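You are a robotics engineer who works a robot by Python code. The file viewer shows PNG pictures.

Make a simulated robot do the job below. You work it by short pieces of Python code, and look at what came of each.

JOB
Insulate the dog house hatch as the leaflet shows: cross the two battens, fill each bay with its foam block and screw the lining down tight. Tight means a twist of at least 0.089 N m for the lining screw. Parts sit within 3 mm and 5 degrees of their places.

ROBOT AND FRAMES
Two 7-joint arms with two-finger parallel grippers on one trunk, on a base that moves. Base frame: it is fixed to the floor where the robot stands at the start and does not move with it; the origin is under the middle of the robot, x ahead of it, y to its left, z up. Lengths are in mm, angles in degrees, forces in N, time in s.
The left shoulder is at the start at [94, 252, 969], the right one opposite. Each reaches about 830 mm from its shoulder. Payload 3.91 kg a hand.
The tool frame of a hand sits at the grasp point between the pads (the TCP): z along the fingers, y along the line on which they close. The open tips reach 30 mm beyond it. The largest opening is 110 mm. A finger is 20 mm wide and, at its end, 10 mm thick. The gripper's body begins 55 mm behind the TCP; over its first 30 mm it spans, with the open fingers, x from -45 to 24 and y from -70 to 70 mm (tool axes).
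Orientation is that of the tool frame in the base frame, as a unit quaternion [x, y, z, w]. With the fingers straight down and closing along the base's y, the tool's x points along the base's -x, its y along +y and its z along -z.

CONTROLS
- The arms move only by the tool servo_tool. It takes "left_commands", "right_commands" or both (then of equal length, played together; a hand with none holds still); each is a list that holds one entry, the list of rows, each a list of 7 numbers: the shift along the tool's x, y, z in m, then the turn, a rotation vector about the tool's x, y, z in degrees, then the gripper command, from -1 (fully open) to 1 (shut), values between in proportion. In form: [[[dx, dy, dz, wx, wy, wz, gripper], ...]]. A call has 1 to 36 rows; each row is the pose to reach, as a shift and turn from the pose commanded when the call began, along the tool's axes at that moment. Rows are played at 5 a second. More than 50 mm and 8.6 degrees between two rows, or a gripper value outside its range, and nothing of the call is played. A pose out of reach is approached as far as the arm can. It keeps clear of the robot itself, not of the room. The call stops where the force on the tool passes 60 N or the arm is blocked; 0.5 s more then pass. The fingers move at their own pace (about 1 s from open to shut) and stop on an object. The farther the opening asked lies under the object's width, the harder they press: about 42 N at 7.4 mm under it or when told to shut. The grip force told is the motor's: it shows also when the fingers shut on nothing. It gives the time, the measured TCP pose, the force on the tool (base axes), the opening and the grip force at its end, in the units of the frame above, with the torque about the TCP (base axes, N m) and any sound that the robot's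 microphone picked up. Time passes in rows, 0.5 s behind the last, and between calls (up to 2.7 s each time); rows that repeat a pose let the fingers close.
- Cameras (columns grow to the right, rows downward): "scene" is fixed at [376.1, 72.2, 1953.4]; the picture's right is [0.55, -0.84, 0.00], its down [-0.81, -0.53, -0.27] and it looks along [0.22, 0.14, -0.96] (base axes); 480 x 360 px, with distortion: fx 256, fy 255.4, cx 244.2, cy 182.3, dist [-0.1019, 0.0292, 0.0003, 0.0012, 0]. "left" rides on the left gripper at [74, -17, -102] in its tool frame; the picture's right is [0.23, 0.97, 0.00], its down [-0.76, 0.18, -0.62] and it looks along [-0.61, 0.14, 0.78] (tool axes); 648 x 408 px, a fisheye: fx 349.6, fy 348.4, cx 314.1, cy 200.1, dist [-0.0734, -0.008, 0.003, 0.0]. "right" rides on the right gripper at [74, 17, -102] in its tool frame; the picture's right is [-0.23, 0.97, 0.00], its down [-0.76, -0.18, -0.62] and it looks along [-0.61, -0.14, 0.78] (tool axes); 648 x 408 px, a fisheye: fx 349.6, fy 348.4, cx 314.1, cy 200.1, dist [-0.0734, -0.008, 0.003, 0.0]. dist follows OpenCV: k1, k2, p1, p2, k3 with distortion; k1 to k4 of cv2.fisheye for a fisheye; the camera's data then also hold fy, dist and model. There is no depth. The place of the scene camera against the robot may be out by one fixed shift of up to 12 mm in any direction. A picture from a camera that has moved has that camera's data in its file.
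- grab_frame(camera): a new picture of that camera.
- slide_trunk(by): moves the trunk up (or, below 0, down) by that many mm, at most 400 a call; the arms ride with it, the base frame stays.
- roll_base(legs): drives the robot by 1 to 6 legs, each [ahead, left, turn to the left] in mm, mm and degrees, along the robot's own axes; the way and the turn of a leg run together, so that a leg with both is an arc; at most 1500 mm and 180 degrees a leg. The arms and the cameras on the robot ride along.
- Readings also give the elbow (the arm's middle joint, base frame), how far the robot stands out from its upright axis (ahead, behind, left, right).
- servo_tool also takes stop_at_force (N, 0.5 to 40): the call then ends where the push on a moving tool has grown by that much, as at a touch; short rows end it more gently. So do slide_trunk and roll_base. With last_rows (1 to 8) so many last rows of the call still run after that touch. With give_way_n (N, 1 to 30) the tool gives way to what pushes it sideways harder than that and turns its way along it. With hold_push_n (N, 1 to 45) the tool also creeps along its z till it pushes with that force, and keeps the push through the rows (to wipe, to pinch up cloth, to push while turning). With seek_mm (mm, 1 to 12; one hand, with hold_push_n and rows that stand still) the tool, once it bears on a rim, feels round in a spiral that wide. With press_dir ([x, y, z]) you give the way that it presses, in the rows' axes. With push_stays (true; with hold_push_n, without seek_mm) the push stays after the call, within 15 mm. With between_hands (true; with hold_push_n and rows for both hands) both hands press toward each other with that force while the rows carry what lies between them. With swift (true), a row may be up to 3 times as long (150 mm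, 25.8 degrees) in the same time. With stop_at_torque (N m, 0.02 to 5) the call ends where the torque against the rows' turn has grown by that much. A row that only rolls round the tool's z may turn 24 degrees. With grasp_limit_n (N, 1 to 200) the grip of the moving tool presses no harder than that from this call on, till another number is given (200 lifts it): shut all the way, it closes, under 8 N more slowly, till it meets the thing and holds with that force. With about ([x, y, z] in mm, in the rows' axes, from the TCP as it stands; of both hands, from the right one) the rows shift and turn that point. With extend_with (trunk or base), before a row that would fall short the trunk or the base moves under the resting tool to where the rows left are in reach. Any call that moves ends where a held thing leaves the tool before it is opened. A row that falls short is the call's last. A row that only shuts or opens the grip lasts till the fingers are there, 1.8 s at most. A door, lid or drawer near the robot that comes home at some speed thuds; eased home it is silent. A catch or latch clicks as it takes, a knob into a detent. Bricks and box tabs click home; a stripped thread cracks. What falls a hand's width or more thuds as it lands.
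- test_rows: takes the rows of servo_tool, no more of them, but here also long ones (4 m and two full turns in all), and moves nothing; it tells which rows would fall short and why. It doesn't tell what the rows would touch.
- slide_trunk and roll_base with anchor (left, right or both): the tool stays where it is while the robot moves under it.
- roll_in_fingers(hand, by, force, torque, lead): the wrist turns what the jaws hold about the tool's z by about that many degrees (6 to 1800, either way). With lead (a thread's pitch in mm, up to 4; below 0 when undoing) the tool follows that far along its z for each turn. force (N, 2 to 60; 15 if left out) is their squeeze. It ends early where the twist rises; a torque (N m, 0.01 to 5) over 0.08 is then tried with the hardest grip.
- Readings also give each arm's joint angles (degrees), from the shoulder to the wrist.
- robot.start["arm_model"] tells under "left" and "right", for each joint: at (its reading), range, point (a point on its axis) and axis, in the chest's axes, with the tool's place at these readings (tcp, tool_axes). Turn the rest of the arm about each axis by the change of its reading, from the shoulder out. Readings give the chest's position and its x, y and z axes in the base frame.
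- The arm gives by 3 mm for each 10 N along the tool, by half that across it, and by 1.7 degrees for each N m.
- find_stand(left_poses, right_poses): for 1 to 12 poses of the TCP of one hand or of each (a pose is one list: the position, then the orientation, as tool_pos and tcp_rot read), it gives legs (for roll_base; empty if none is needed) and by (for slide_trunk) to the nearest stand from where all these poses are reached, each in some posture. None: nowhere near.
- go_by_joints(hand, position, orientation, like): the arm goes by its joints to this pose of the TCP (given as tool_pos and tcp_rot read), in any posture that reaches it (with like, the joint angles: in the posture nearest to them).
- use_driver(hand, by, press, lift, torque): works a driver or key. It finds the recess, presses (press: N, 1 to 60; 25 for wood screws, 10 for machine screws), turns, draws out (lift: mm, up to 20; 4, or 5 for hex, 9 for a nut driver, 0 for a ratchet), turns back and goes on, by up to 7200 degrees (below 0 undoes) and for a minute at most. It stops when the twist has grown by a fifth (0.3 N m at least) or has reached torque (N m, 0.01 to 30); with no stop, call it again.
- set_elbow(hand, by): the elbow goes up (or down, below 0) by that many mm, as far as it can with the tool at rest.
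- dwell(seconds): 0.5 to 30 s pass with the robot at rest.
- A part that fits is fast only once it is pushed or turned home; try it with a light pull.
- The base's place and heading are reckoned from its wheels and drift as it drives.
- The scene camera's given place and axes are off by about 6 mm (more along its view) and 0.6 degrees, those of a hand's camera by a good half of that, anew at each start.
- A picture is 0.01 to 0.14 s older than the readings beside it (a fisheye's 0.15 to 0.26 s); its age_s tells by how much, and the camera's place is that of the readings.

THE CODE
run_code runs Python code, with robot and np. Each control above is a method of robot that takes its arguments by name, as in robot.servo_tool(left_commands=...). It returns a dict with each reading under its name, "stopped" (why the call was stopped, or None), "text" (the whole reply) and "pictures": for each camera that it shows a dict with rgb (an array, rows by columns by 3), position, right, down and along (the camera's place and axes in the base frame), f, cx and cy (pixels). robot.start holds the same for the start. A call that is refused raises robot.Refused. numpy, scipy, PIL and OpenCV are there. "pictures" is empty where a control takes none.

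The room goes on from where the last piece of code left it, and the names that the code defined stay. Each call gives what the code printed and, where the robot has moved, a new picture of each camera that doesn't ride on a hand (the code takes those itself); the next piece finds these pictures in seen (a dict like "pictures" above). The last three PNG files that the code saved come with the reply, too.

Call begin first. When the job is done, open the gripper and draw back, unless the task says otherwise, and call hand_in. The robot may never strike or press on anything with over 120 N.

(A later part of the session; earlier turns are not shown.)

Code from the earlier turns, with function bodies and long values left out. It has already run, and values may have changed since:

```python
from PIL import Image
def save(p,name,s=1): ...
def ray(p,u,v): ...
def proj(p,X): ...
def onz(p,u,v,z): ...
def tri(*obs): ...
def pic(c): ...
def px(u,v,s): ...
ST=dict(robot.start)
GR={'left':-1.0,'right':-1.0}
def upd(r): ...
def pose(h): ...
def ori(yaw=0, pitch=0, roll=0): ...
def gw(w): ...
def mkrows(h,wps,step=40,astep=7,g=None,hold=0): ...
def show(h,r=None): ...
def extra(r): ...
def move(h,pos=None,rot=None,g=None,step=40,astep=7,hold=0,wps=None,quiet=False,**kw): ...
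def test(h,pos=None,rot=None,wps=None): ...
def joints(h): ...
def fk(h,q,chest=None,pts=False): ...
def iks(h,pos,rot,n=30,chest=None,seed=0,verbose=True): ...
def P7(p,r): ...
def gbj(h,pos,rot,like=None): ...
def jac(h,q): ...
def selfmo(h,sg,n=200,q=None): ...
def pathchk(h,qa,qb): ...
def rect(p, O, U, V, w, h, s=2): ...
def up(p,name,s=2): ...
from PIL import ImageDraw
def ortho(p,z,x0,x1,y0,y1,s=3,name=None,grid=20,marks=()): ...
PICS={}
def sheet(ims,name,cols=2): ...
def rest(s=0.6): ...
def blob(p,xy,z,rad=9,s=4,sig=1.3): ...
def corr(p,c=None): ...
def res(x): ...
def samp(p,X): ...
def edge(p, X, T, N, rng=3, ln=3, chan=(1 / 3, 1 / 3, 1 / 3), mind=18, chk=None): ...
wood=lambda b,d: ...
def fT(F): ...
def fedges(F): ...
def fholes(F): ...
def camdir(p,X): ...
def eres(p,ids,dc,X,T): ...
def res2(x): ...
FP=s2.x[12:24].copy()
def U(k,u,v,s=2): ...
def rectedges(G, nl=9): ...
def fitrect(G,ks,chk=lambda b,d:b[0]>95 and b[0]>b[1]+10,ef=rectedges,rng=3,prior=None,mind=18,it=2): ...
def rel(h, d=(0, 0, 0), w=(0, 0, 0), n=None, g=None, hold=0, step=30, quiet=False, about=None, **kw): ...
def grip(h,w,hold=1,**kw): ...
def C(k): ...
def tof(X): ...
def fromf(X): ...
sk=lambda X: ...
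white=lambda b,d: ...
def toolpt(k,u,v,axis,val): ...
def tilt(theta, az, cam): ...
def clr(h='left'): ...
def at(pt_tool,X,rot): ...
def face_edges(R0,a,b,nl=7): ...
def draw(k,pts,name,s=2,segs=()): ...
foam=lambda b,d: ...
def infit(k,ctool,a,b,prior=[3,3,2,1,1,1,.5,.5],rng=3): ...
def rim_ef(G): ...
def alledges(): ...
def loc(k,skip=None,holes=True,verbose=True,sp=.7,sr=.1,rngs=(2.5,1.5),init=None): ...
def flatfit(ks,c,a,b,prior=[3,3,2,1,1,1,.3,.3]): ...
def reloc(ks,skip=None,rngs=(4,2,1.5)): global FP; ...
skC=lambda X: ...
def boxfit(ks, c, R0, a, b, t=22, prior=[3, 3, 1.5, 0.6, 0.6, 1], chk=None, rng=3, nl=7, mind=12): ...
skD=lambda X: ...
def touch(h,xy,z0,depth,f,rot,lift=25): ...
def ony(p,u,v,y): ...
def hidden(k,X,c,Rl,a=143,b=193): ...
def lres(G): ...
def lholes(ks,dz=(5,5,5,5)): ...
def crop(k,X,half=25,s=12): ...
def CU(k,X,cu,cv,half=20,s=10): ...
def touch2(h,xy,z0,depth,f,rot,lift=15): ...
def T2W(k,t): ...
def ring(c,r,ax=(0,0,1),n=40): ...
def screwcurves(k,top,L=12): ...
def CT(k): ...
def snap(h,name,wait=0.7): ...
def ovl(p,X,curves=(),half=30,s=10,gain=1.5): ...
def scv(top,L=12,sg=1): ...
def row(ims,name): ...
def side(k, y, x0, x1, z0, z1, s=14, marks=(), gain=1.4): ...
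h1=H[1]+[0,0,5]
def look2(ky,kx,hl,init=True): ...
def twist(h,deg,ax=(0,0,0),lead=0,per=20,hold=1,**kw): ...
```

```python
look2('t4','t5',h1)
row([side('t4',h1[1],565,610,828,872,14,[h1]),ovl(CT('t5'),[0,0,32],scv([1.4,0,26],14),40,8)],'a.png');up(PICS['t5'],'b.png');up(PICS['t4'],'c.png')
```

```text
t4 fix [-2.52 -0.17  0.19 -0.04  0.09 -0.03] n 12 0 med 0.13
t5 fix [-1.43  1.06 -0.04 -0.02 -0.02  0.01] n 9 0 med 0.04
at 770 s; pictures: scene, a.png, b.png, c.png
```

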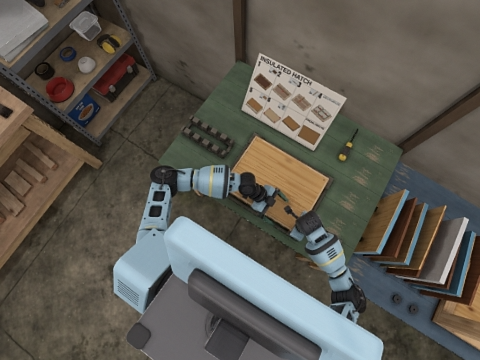

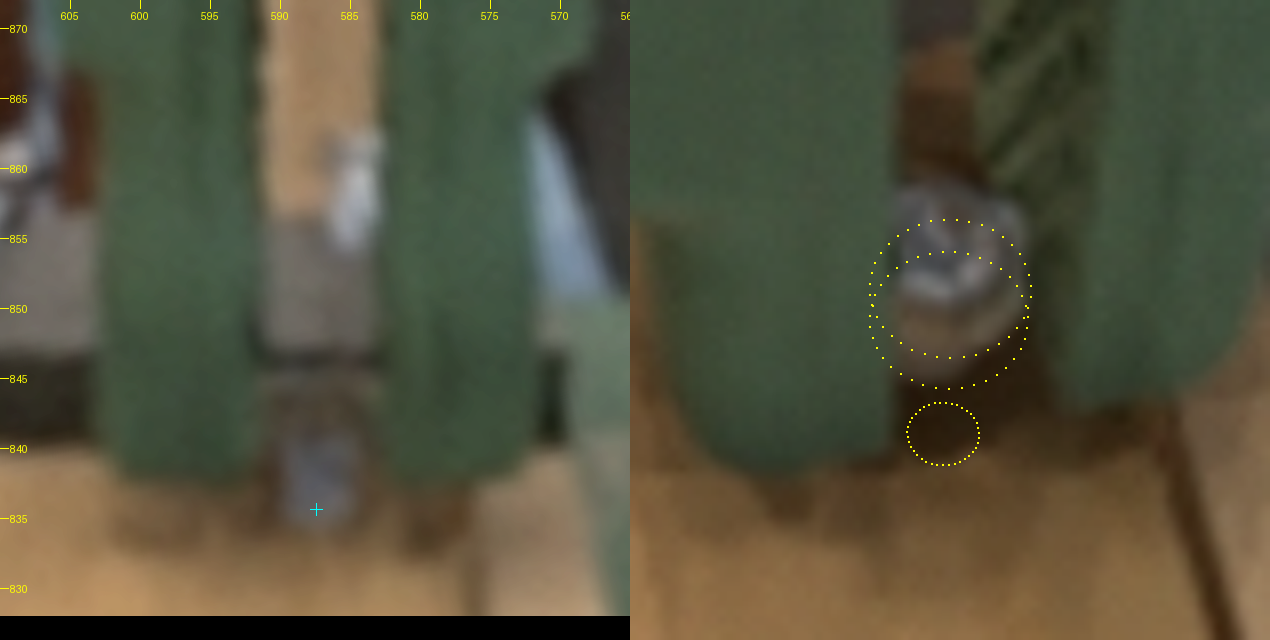

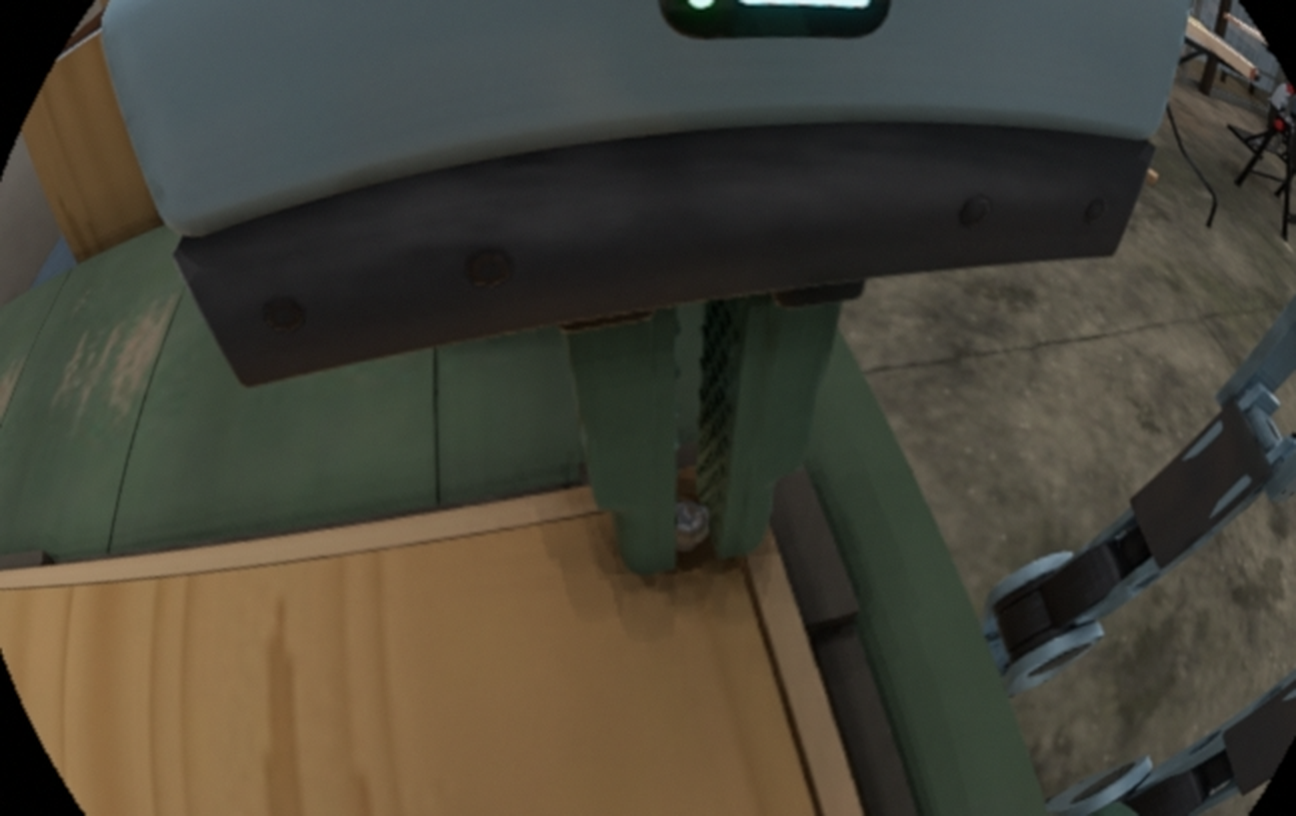

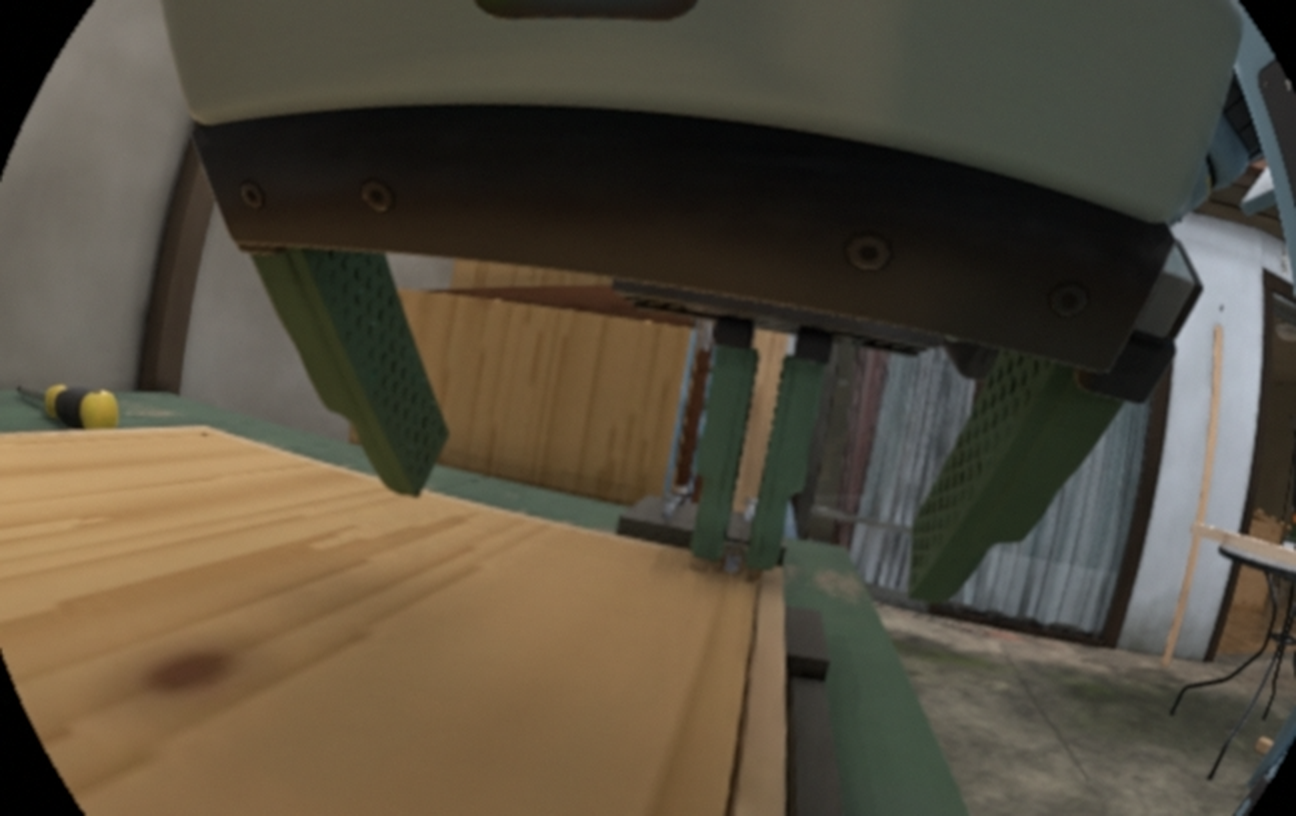

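```python
for i in range(3):
    rel('right',(0,0,.8),n=1,hold=3,quiet=True);print(pose('right')[0],ST['right_mean force'],ST['right_moment'])
snap('left','t6');loc('t6',rngs=(4,2.5,1.5));snap('right','t7',0)
row([side('t6',h1[1],565,610,828,872,14,[h1]),ovl(CT('t7'),[0,0,32],scv([1.4,0,26],14),40,8)],'a.png')
```

```text
[588.1 -55.  867.5] [0.08, -0.12, -0.14] [0.0, 0.0, 0.0]
[588.1 -55.  867.5] [0.02, 0.3, -0.04] [0.02, -0.01, -0.02]
[588.1 -54.9 867.6] [0.19, 0.29, -2.75] [0.01, 0.01, -0.01]
t6 fix [-2.46  0.12 -0.05  0.03  0.06  0.02] n 14 0 med 0.09
at 773 s; pictures: scene, a.png
```

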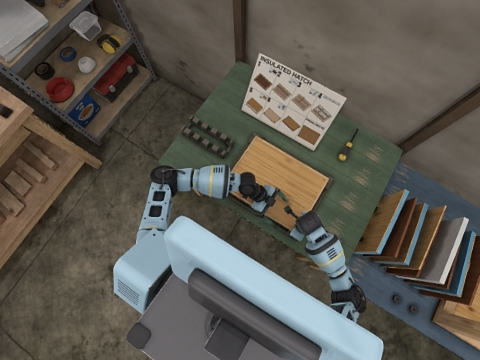

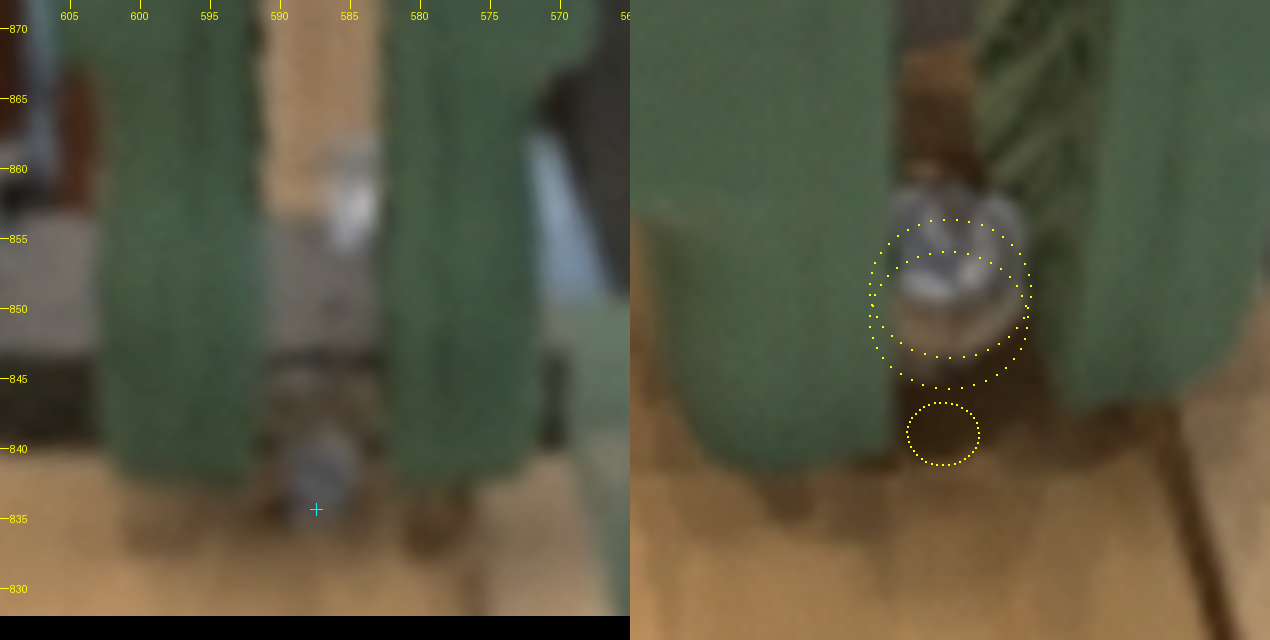

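```python
rel('right',(0,0,-.8),n=1,quiet=True)
grip('right',20,quiet=True)
rel('right',(0,1.2,2.2),n=2,hold=1)
snap('left','t6');loc('t6',rngs=(4,2.5,1.5));snap('right','t7',0)
r=upd(robot.roll_in_fingers(hand='right',by=720,force=20,lead=0.8,torque=0.06));show('right');print(r['text'])
snap('left','t8');loc('t8',rngs=(4,2.5,1.5));snap('right','t9',0)
row([side('t6',h1[1],570,605,828,860,14,[h1]),side('t8',h1[1],570,605,828,860,14,[h1])],'a.png')
row([ovl(CT('t7'),[0,0,32],scv([0,0,26],14),40,8),ovl(CT('t9'),[0,0,32],scv([0,0,26],14),40,8)],'b.png')
```

```text
right t 775.2 pos [588.  -52.5 871. ] ypr [-90.   -0.5   0. ] F [-0.2, -0.1, 0.5] M [0.0, 0.01, -0.01] w 20.0 gf 0.0 stop None
t6 fix [-2.47 -0.12 -0.04 -0.02  0.09 -0.03] n 11 0 med 0.13
right t 839.2 pos [591.4 -53.8 865.2] ypr [-125.5   -0.6   -0.4] F [0.8, -0.4, 1.4] M [-0.02, -0.04, -0.01] w 14.9 gf 0.0 stop None
t: 839.2
left_tool_pos: [604.4, 64.4, 887.1]
left_tcp_rot: [0.641, 0.641, -0.298, 0.299]
left_wrist_force: [-0.4, 0.3, 0.1]
left_mean force: [0.09, 0.23, -0.15]
left_moment: [0.0, 0.01, 0.01]
left_width: 110.1
left_finger_force: 0.0
left_joint angles: [65.5, 38.6, -78.0, 100.4, 92.4, -41.9, -46.6]
left_elbow: [433.3, 461.8, 1061.9]
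right_tool_pos: [591.4, -53.8, 865.2]
right_tcp_rot: [0.889, 0.458, 0.003, -0.005]
right_wrist_force: [0.8, -0.4, 1.4]
right_mean force: [-1.04, 0.04, 1.22]
right_moment: [-0.02, -0.04, -0.01]
right_width: 14.9
right_finger_force: 0.0
right_joint angles: [41.2, 8.7, -40.2, 101.6, 26.6, -115.0, 172.5]
right_elbow: [381.4, -257.2, 947.1]
trunk travel left (down, up): [-485.0, 29.0]
robot x, y, heading: [182.1, 25.4, -0.4]
stands out: [490.0, 280.0, 508.0, 349.0]
chest position: [192.7, 25.6, 1237.1]
chest axes: [[0.9697, -0.0009, -0.2441], [0.0009, 1.0, 0.0], [0.2441, -0.0002, 0.9697]]
fingers rolled: 689.0
strokes: 9
t8 fix [-2.28 -0.53  0.01  0.04 -0.07 -0.01] n 14 0 med 0.1
at 840 s; pictures: scene, a.png, b.png
```

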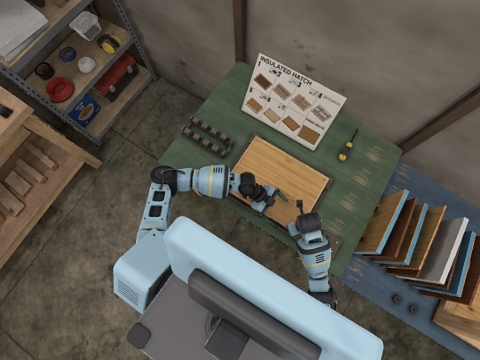

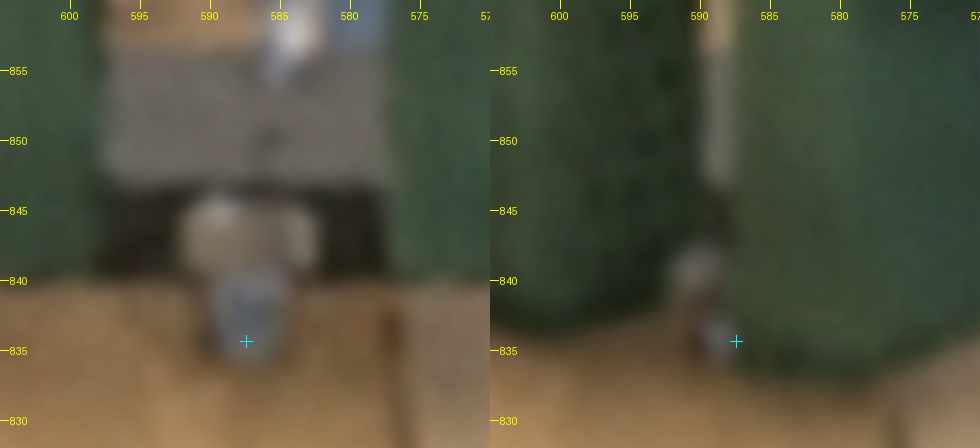

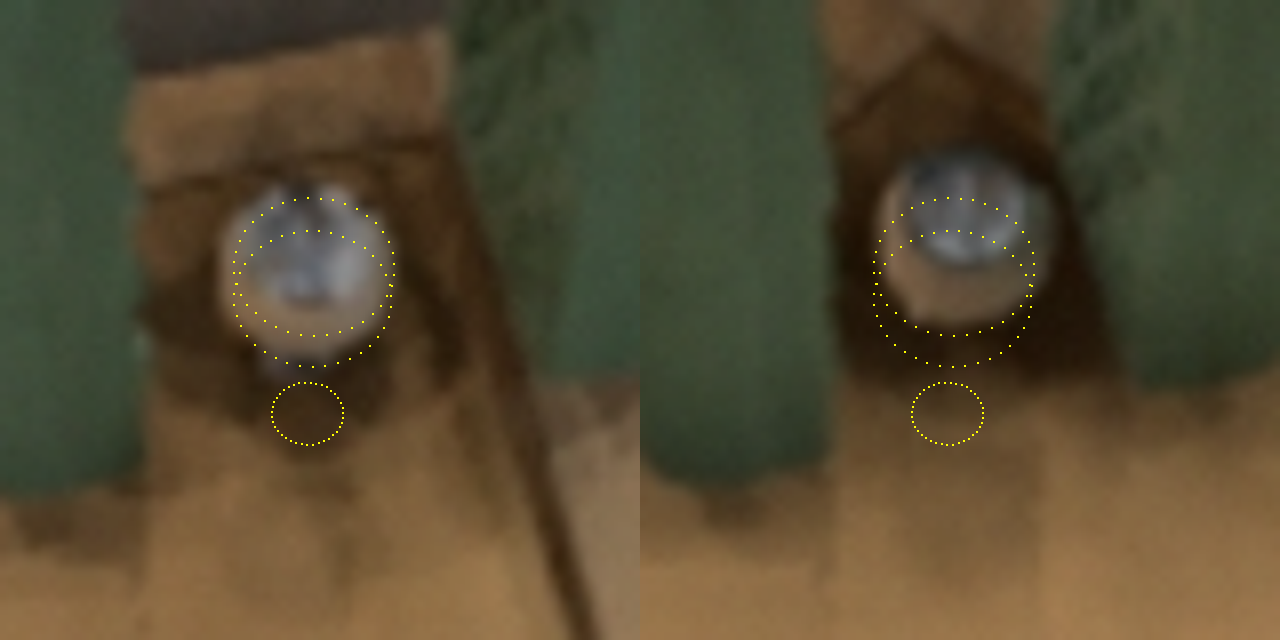

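```python
GR['right']=gw(20)
rel('right',(0,0,16),n=2,quiet=True)
move('right',[588,-53.5,881],ori(-90,0),hold=1)
snap('left','t10');loc('t10',rngs=(4,2.5,1.5));snap('right','t11',0)
row([side('t6',h1[1],570,605,828,860,14,[h1]),side('t10',h1[1],570,605,828,860,14,[h1])],'a.png')
row([ovl(CT('t7'),[0,0,32],[],40,8),ovl(CT('t11'),[0,0,42],[],40,8)],'b.png')
```

```text
right t 842.0 pos [586.4 -54.2 881.9] ypr [-90.3  -0.1  -0.4] F [0.7, 0.9, -0.4] M [0.0, -0.03, 0.0] w 19.7 gf 0.1 stop None
   > right joints allow a turn about the tool's z of: [20.0, -340.0]
t10 fix [-2.23 -0.58 -0.12  0.06 -0.11 -0.  ] n 15 0 med 0.12
at 843 s; pictures: scene, a.png, b.png
```

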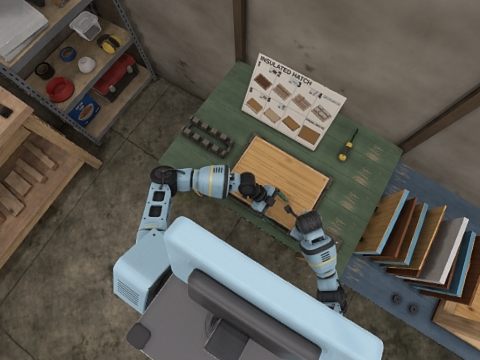

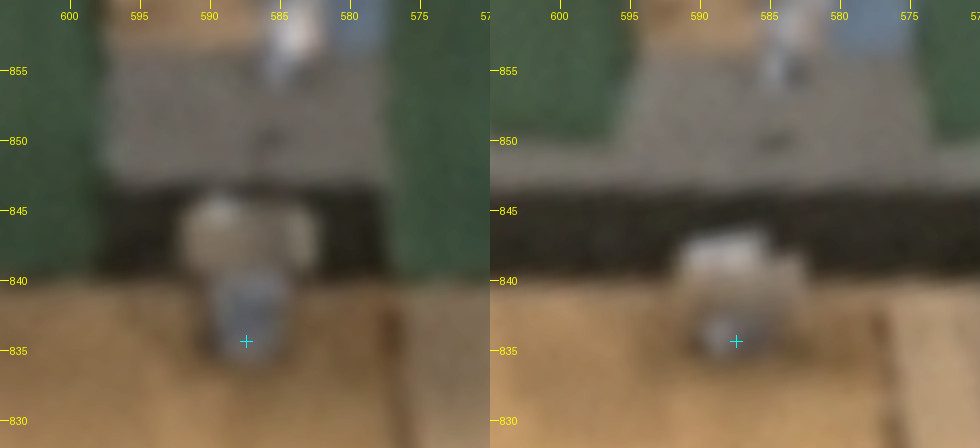

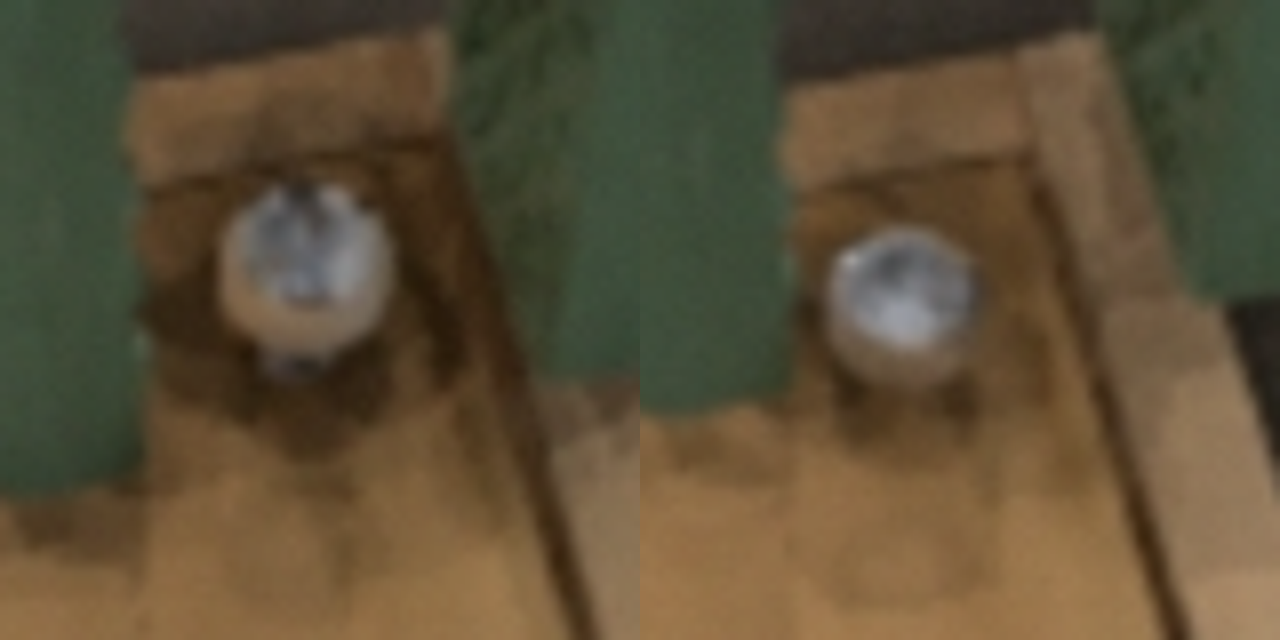

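```python
move('left',[600,200,960],ori(-60,20),quiet=True)
move('left',[540,300,950],ori(0,0),quiet=True)
move('right',[580,-54,950],ori(-90,0),quiet=True)
move('right',[540,-40,950],ori(0,0),g=-1,quiet=True,grasp_limit_n=200)
r=upd(robot.roll_base(legs=[[88,-25,0]]));print(r['stopped'],ST['robot x, y, heading']);joints('left');joints('right')
snap('left','u0');snap('right','u1',0)
move('left',[800,290,950],ori(-20,0),quiet=True);move('right',[790,-50,950],ori(20,0),quiet=True)
snap('left','u2');snap('right','u3',0)
reloc(['u0','u1','u2','u3'],rngs=(6,4,2,1.5));H=fholes(FP);print(H);lholes(['u0','u1','u2','u3'],[5]*4)
up(PICS['u2'],'a.png');up(PICS['u3'],'b.png')
```

```text
None [271.5, -4.1, -0.3]
left [78.9, 62.9, -78.8, 127.1, 73.9, -87.5, 63.3] elbow [464.6, 535.7, 1162.0] chest [280.6, 1.6, 1237.0] trunk [-485.0, 29.0] base [271.5, -4.1, -0.3]
right [79.5, 25.4, -80.1, 116.1, 69.7, -98.4, 87.4] elbow [589.1, -368.6, 1108.2] chest [280.6, 1.6, 1237.0] trunk [-485.0, 29.0] base [271.5, -4.1, -0.3]
frame [720.84 127.34 830.71  -0.2 ] shift [1.62 1.26 0.12 0.09] n [13, 14, 14, 15] med 0.04
[[ 0.24 -0.04 -0.08  0.02  0.02  0.03]
 [ 0.13 -0.15 -0.12  0.03  0.06 -0.06]
 [-0.12  0.89  0.19 -0.06  0.01  0.03]
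 [-0.18 -0.49  0.12  0.03 -0.01 -0.05]]
[[590.58 308.69 830.71]
 [589.3  -53.09 830.71]
 [852.38 307.77 830.71]
 [851.1  -54.01 830.71]]
0 u0 [-130.1   180.96    5.  ] 20.6 dist 227
2 u1 [130.85 180.25   5.  ] 11.1 dist 508
2 u2 [131.66 180.23   5.  ] 22.3 dist 251
2 u3 [131.32 180.11   5.  ] 13.7 dist 444
3 u0 [ 131.06 -181.44    5.  ] 10.6 dist 482
3 u2 [ 131.37 -181.24    5.  ] 13.5 dist 432
3 u3 [ 131.45 -181.65    5.  ] 20.2 dist 257
at 857 s; pictures: scene, a.png, b.png
```

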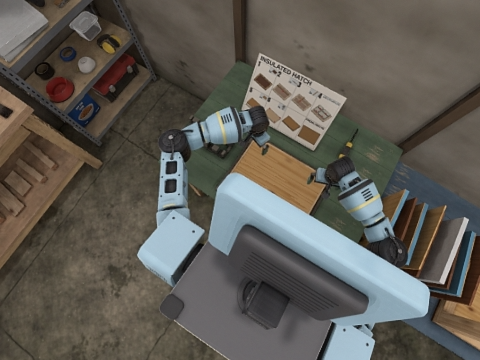

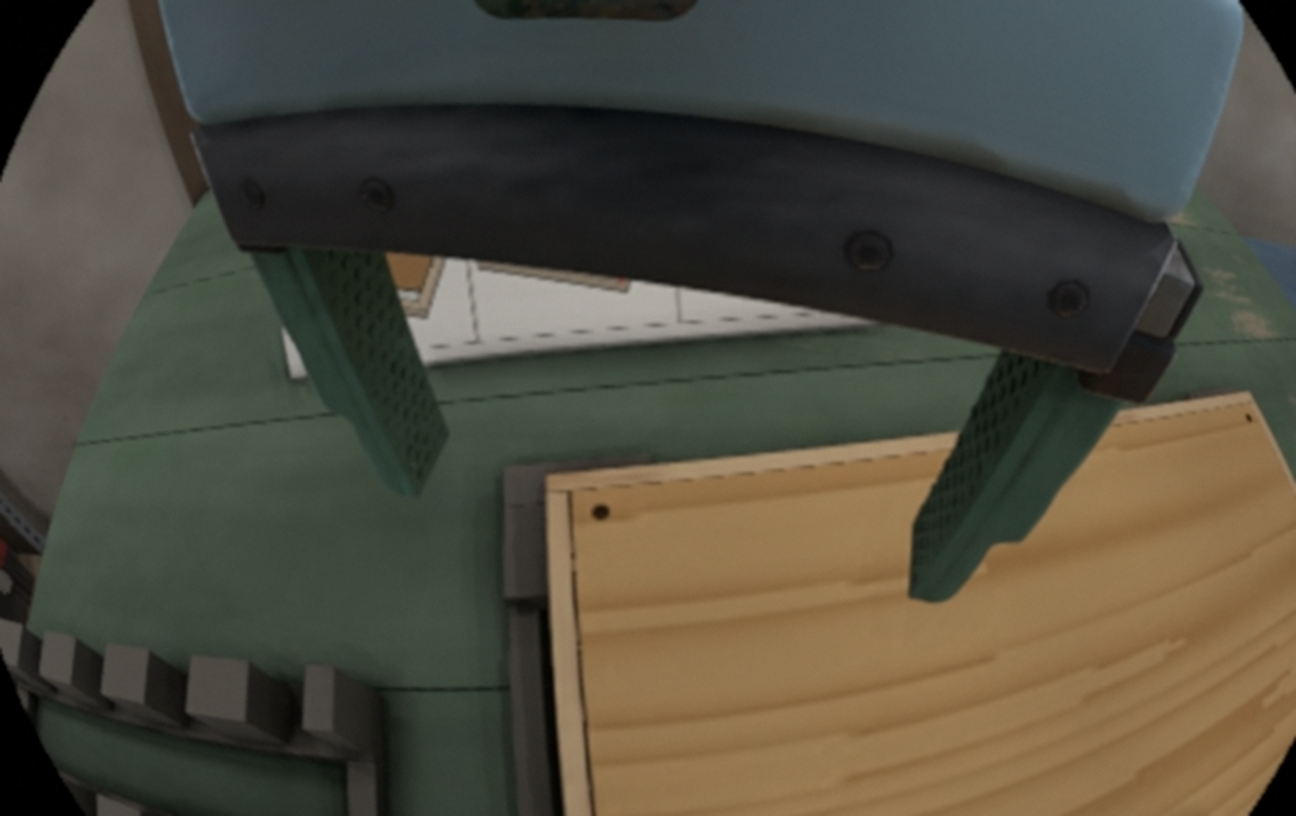

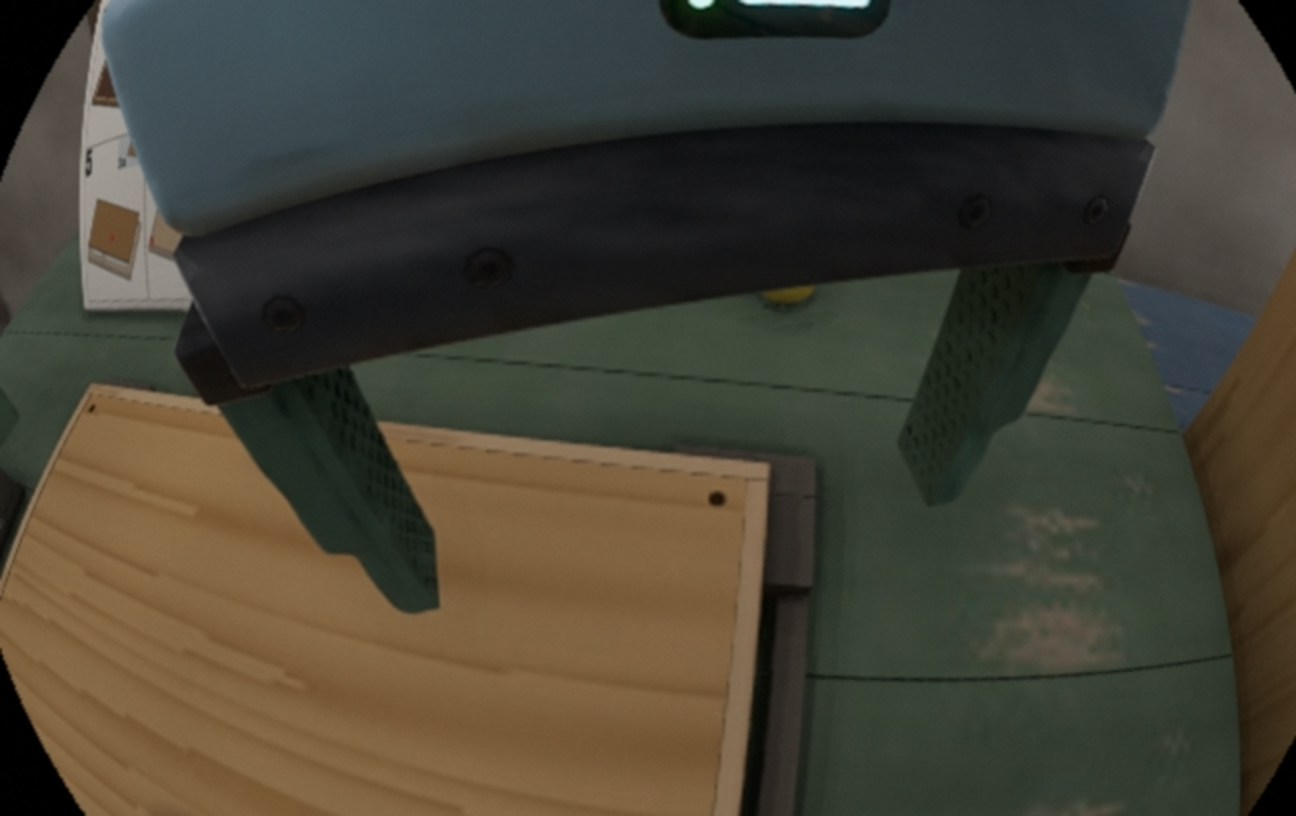

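```python
move('right',[740,-150,1120],ori(20,10),quiet=True);joints('right')
move('right',[680,-440,1200],ori(20,20),quiet=True);joints('right')
test('left',wps=[([680,50,950],ori(-40,0)),([634,-189,920],ori(-60,0)),([634,-189,862],ori(-60,0))])
move('left',[680,50,950],ori(-40,0),quiet=True)
move('left',[634,-189,920],ori(-60,0),g=gw(24),quiet=True);joints('left')
move('left',[634,-189,878],ori(-60,0),step=15,hold=1)
p=snap('left','v0');up(p,'a.png')
zt=p['tp'][2]-837.1
row([ovl(CT('v0'),[0,0,zt+2],scv([0,0,zt],8.7))],'b.png');print(zt)
```

```text
right [97.1, 36.4, -68.1, 108.0, 82.0, -102.0, 48.3] elbow [581.1, -425.7, 1208.9] chest [280.9, 0.6, 1237.5] trunk [-485.0, 29.0] base [271.7, -4.2, -0.3]
right [93.8, 81.7, -52.0, 110.8, 95.8, -96.8, 9.3] elbow [373.0, -576.8, 1235.7] chest [280.7, 0.5, 1237.5] trunk [-485.0, 29.0] base [271.7, -4.2, -0.3]
left hand would fall short: row 10, 11 (row 10: the arm would meet the robot's body; short by 5.0 mm and 0.0 degrees; no clear posture reaches the last pose from here; it does with the base -71.0 mm ahead and -71.0 to the left; it does with the tool turned by [-7.0, 13.0, 0.0] degrees about the base axes; with extend_with the robot looks for a place from which the rows are in reach)
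left [83.6, -18.4, -88.6, 67.5, 69.2, -89.6, 26.5] elbow [587.7, 119.2, 1124.6] chest [280.9, 0.2, 1236.9] trunk [-485.0, 29.0] base [271.7, -4.2, -0.3]
left t 864.9 pos [ 637.9 -184.   923.1] ypr [-59.3   0.4  -0.3] F [-0.9, -0.3, 1.0] M [-0.03, 0.0, -0.03] w 24.3 gf 0.1 stop None
   > left hand out of reach, approached as far as the arm can: row 1 (row 1: the arm would meet the robot's body; short by 10.0 mm and 0.0 degrees)
   > left joints allow a turn about the tool's z of: [70.0, 0.0]
85.0731163475358
at 866 s; pictures: scene, a.png, b.png
```

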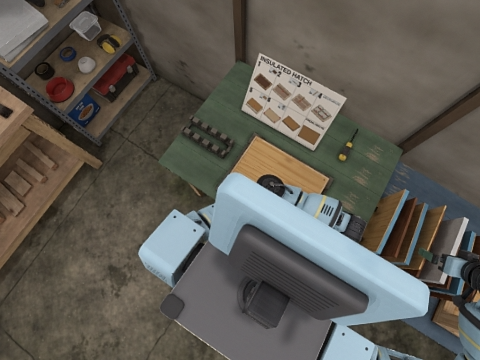

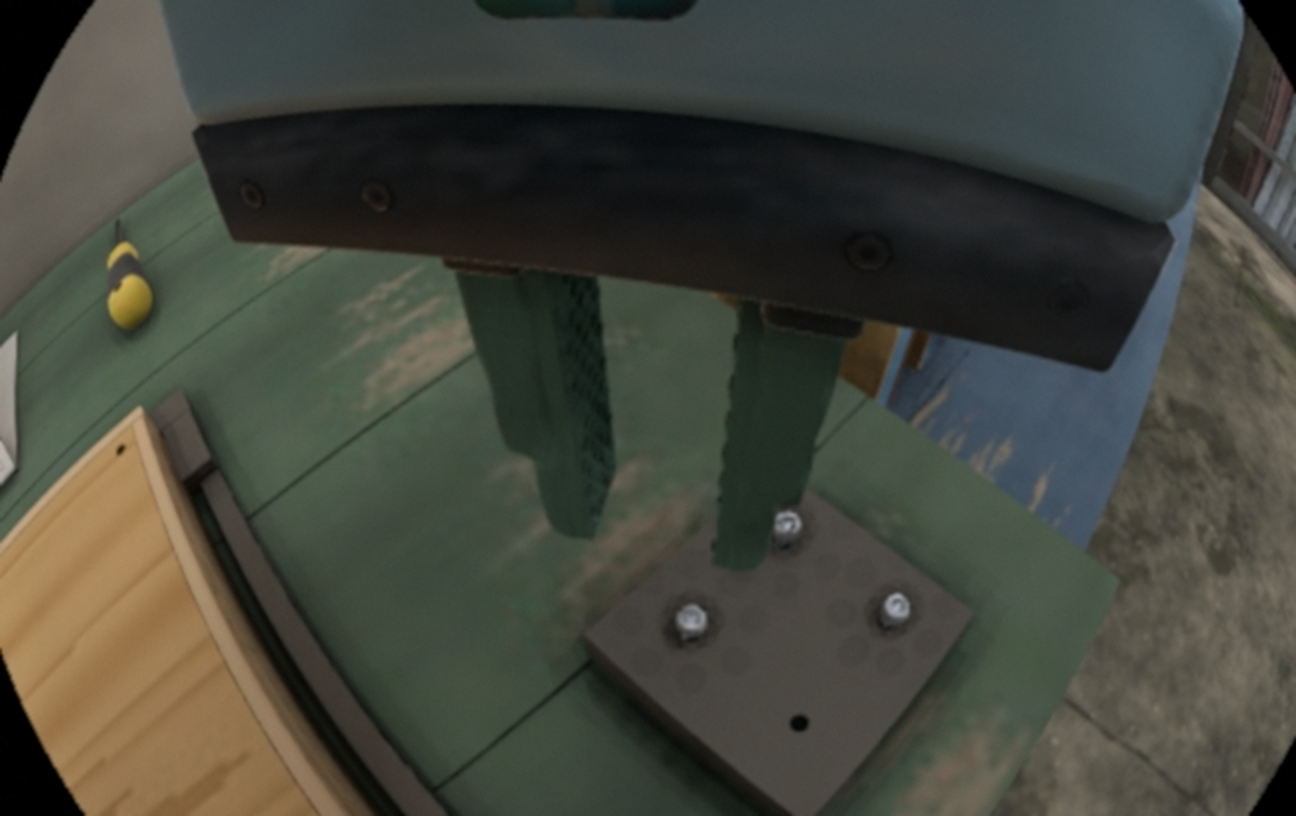

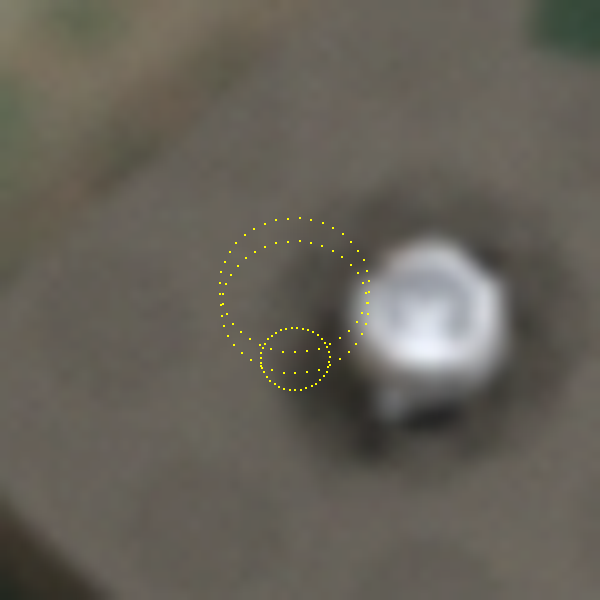

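```python
move('left',[690,-80,960],ori(-50,0),quiet=True)
move('left',[680,300,980],ori(0,0),g=-1);joints('left')
move('right',[700,-230,1120],ori(20,0),quiet=True);joints('right')
test('right',wps=[([634,-189,980],ori(0,0)),([634,-189,862],ori(0,0))])
move('right',[634,-189,980],ori(0,0),g=gw(24),quiet=True);joints('right')
move('right',[634,-189,878],ori(0,0),step=25,hold=1);joints('right')
p=snap('right','v0');up(p,'a.png')
zt=p['tp'][2]-837.1
row([ovl(CT('v0'),[0,0,zt+2],scv([0,0,zt],8.7))],'b.png');print(zt)
```

```text
left t 869.3 pos [677.2 300.5 980.2] ypr [ 0.   0.2 -0.1] F [-0.9, 0.0, 0.1] M [0.03, -0.03, 0.0] w 110.0 gf 0.0 stop None
   > left joints allow a turn about the tool's z of: [220.0, -120.0]
left [81.2, 61.8, -73.2, 117.7, 78.7, -91.5, 54.3] elbow [475.3, 532.1, 1164.7] chest [281.1, 0.6, 1235.4] trunk [-485.0, 29.0] base [271.7, -4.2, -0.3]
right [101.8, 48.8, -73.0, 112.2, 94.2, -104.5, 43.7] elbow [540.0, -485.6, 1231.0] chest [280.6, -0.4, 1238.0] trunk [-485.0, 29.0] base [271.7, -4.3, -0.3]
every row is in reach
right [87.1, 48.2, -82.4, 125.9, 77.7, -92.5, 76.4] elbow [535.7, -482.6, 1162.6] chest [281.7, 1.5, 1235.9] trunk [-485.0, 29.0] base [271.7, -4.2, -0.3]
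right t 874.1 pos [ 633.1 -190.9  877.1] ypr [ 0.2 -0.1 -0.1] F [-0.4, -0.1, -0.2] M [0.0, 0.01, 0.01] w 23.7 gf 0.1 stop None
   > right joints allow a turn about the tool's z of: [100.0, -250.0]
right [77.3, 46.6, -89.2, 118.9, 64.7, -82.9, 73.5] elbow [525.5, -471.6, 1119.0] chest [281.3, 1.5, 1236.3] trunk [-485.0, 29.0] base [271.7, -4.2, -0.3]
40.08947073490026
at 875 s; pictures: scene, a.png, b.png
```

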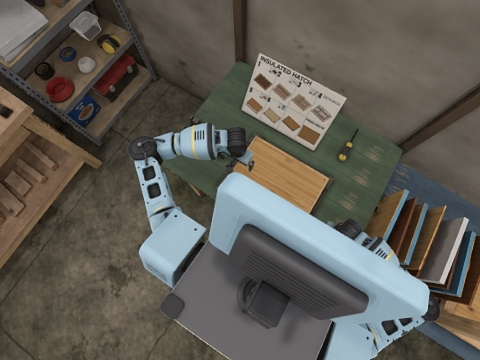

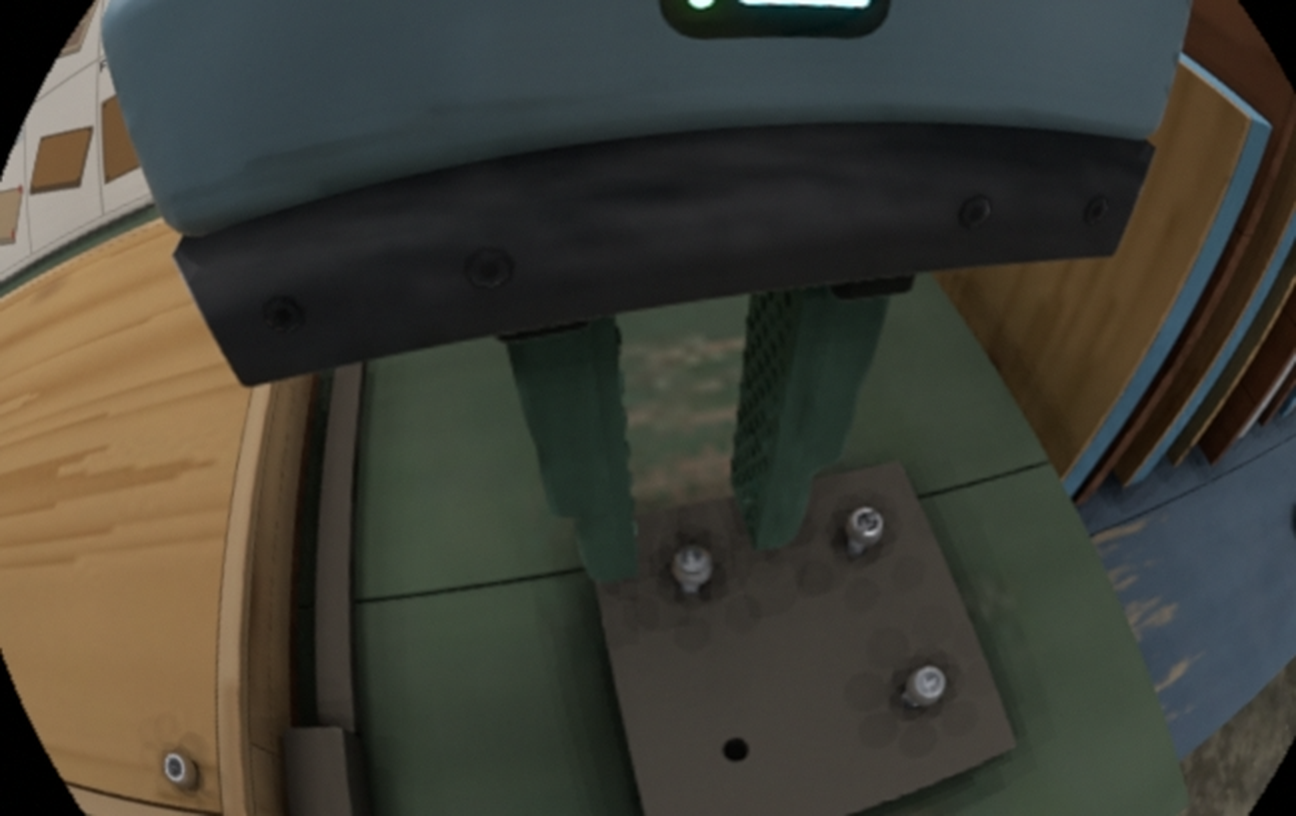

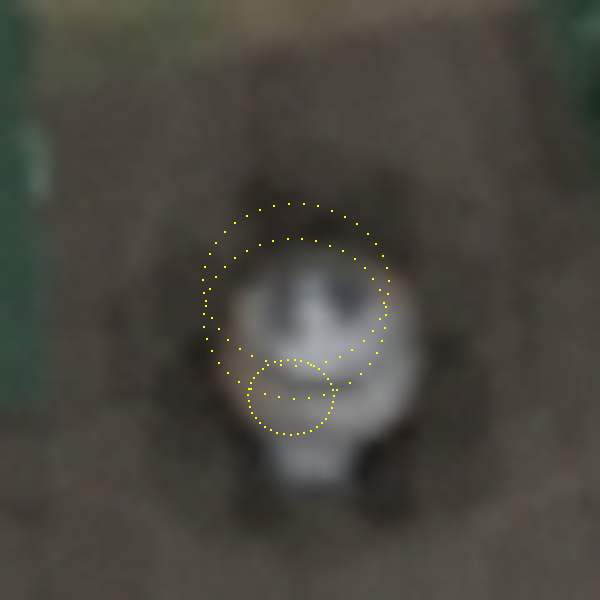

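```python
def OV(p,X,cu,cv,z,half=30,s=10):
    u,v=proj(p,np.array(X,float));u=int(round(u));v=int(round(v))
    return onz(p,u+half-1-((cu+.5)/s-.5),v+half-1-((cv+.5)/s-.5),z)
def trel(h,d,**kw): return rel(h,pose(h)[1].apply(np.array(d,float)),**kw)
t=OV(CT('v0'),[0,0,zt+2],320,345,zt+2.5);print(t)
trel('right',[t[0]+.9,t[1],0],n=1,quiet=True)
rel('right',(0,0,-(zt-25.7)),n=4,hold=1)
snap('right','v1');row([ovl(CT('v1'),[0,0,28],scv([0,0,25.7],8.7))],'b.png')
```

```text
[ 2.56 -0.55 42.59]
right t 876.5 pos [ 631.1 -189.5  863.9] ypr [-0.2 -0.1 -0.2] F [0.7, -0.1, -0.2] M [0.04, 0.0, 0.0] w 23.7 gf 0.0 stop None
at 877 s; pictures: scene, b.png
```

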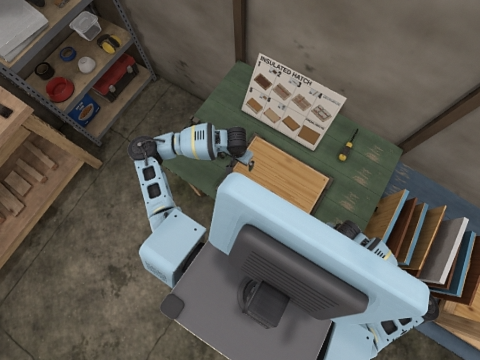

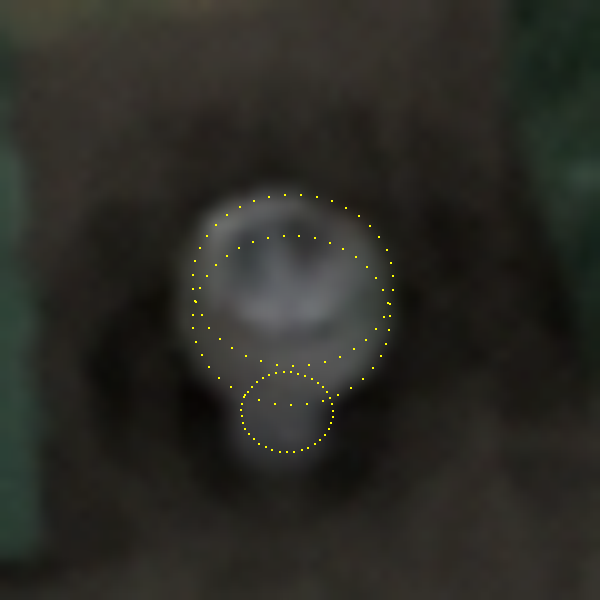

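```python
rel('right',(-.6,.2,-.6),hold=1,quiet=True)
rel('right',g=1,hold=3,grasp_limit_n=25)
rel('right',(0,0,8),n=4,quiet=True); rel('right',(0,0,35),n=3)
snap('right','v2')
h3=H[3]+[0,0,5]
move('right',[h3[0],h3[1],905],ori(0,0),step=30,quiet=True)
move('right',[h3[0],h3[1],885],ori(0,0),step=10,hold=1);joints('right')
PL=[812,40,885];RLo=ori(-65,50)
test('left',wps=[([760,200,950],ori(-65,30)),(PL,RLo)])
```

```text
right t 879.3 pos [ 630.  -189.6  862.8] ypr [-0.2 -0.1 -0.2] F [-0.3, 0.3, -0.5] M [0.0, -0.01, 0.03] w 7.9 gf 30.4 stop None
   > left_mean force: [0.31, -0.02, 0.04]
   > right_mean force: [-0.07, -0.03, 0.09]
right t 881.6 pos [ 630.5 -190.8  905.4] ypr [-0.2 -0.1 -0.1] F [0.0, 0.2, -0.6] M [0.02, -0.04, 0.0] w 7.9 gf 30.2 stop None
right t 885.7 pos [851.3 -54.9 884.6] ypr [-0.3 -0.   0. ] F [-0.8, 0.0, -0.9] M [0.02, 0.0, 0.0] w 7.9 gf 30.2 stop None
   > right joints allow a turn about the tool's z of: [130.0, -210.0]
right [86.0, 4.6, -84.8, 49.4, 73.9, -81.0, 45.4] elbow [617.0, -250.1, 1130.6] chest [282.0, 0.5, 1236.2] trunk [-485.0, 29.0] base [271.7, -4.2, -0.3]
every row is in reach
at 886 s; pictures: scene
```

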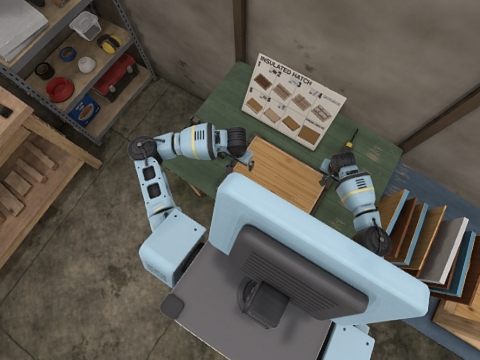

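```python
PL=[805,70,885]
move('left',wps=[([760,200,950],ori(-65,30)),(PL,RLo)],step=30,quiet=True)
def sidev(k,X,half=22,z0=828,z1=872,s=14,gain=1.4,marks=None):
    # upright plane through X, square to the camera's line of sight; ticks in mm to the right
    p=C(k);d=np.array(X,float)-p['position'];d[2]=0;d/=np.linalg.norm(d);r=np.array([d[1],-d[0],0])
    O=np.array([X[0],X[1],z1])-half*r
    im=rect(p,O,r,[0,0,-1],2*half,z1-z0,s);I=Image.fromarray(np.clip(im*gain,0,255).astype(np.uint8));D=ImageDraw.Draw(I)
    for x in range(-(half//5)*5,half,5): u=(x+half)*s;D.line([u,0,u,8],fill=(255,255,0));D.text((u-5,10),str(x),fill=(255,255,0))
    for z in range(int(np.ceil(z0/5)*5),int(z1),5): v=(z1-z)*s;D.line([0,v,8,v],fill=(255,255,0));D.text((10,v-5),str(z),fill=(255,255,0))
    u,v=half*s,(z1-X[2])*s;D.line([u-6,v,u+6,v],fill=(0,255,255));D.line([u,v-6,u,v+6],fill=(0,255,255))
    print(k,'right is',np.round(r,2));return I
def look2(ky,kx,hl):
    snap('left',ky);snap('right',kx,0)
    loc(ky,rngs=(4,2.5,1.5));loc(kx,rngs=(4,2.5,1.5))
    row([sidev(ky,hl),ovl(C(kx),hl,[ring(hl,3.2)],40,8)],'a.png')
look2('v3','v4',h3);up(PICS['v4'],'b.png')
```

```text
v3 fix [ 0.05  0.29  0.05  0.09 -0.02  0.06] n 12 0 med 0.05
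v4 fix [-0.78  0.02 -0.05  0.01 -0.02 -0.03] n 9 0 med 0.03
v3 right is [-0.9  -0.44  0.  ]
at 890 s; pictures: scene, a.png, b.png
```

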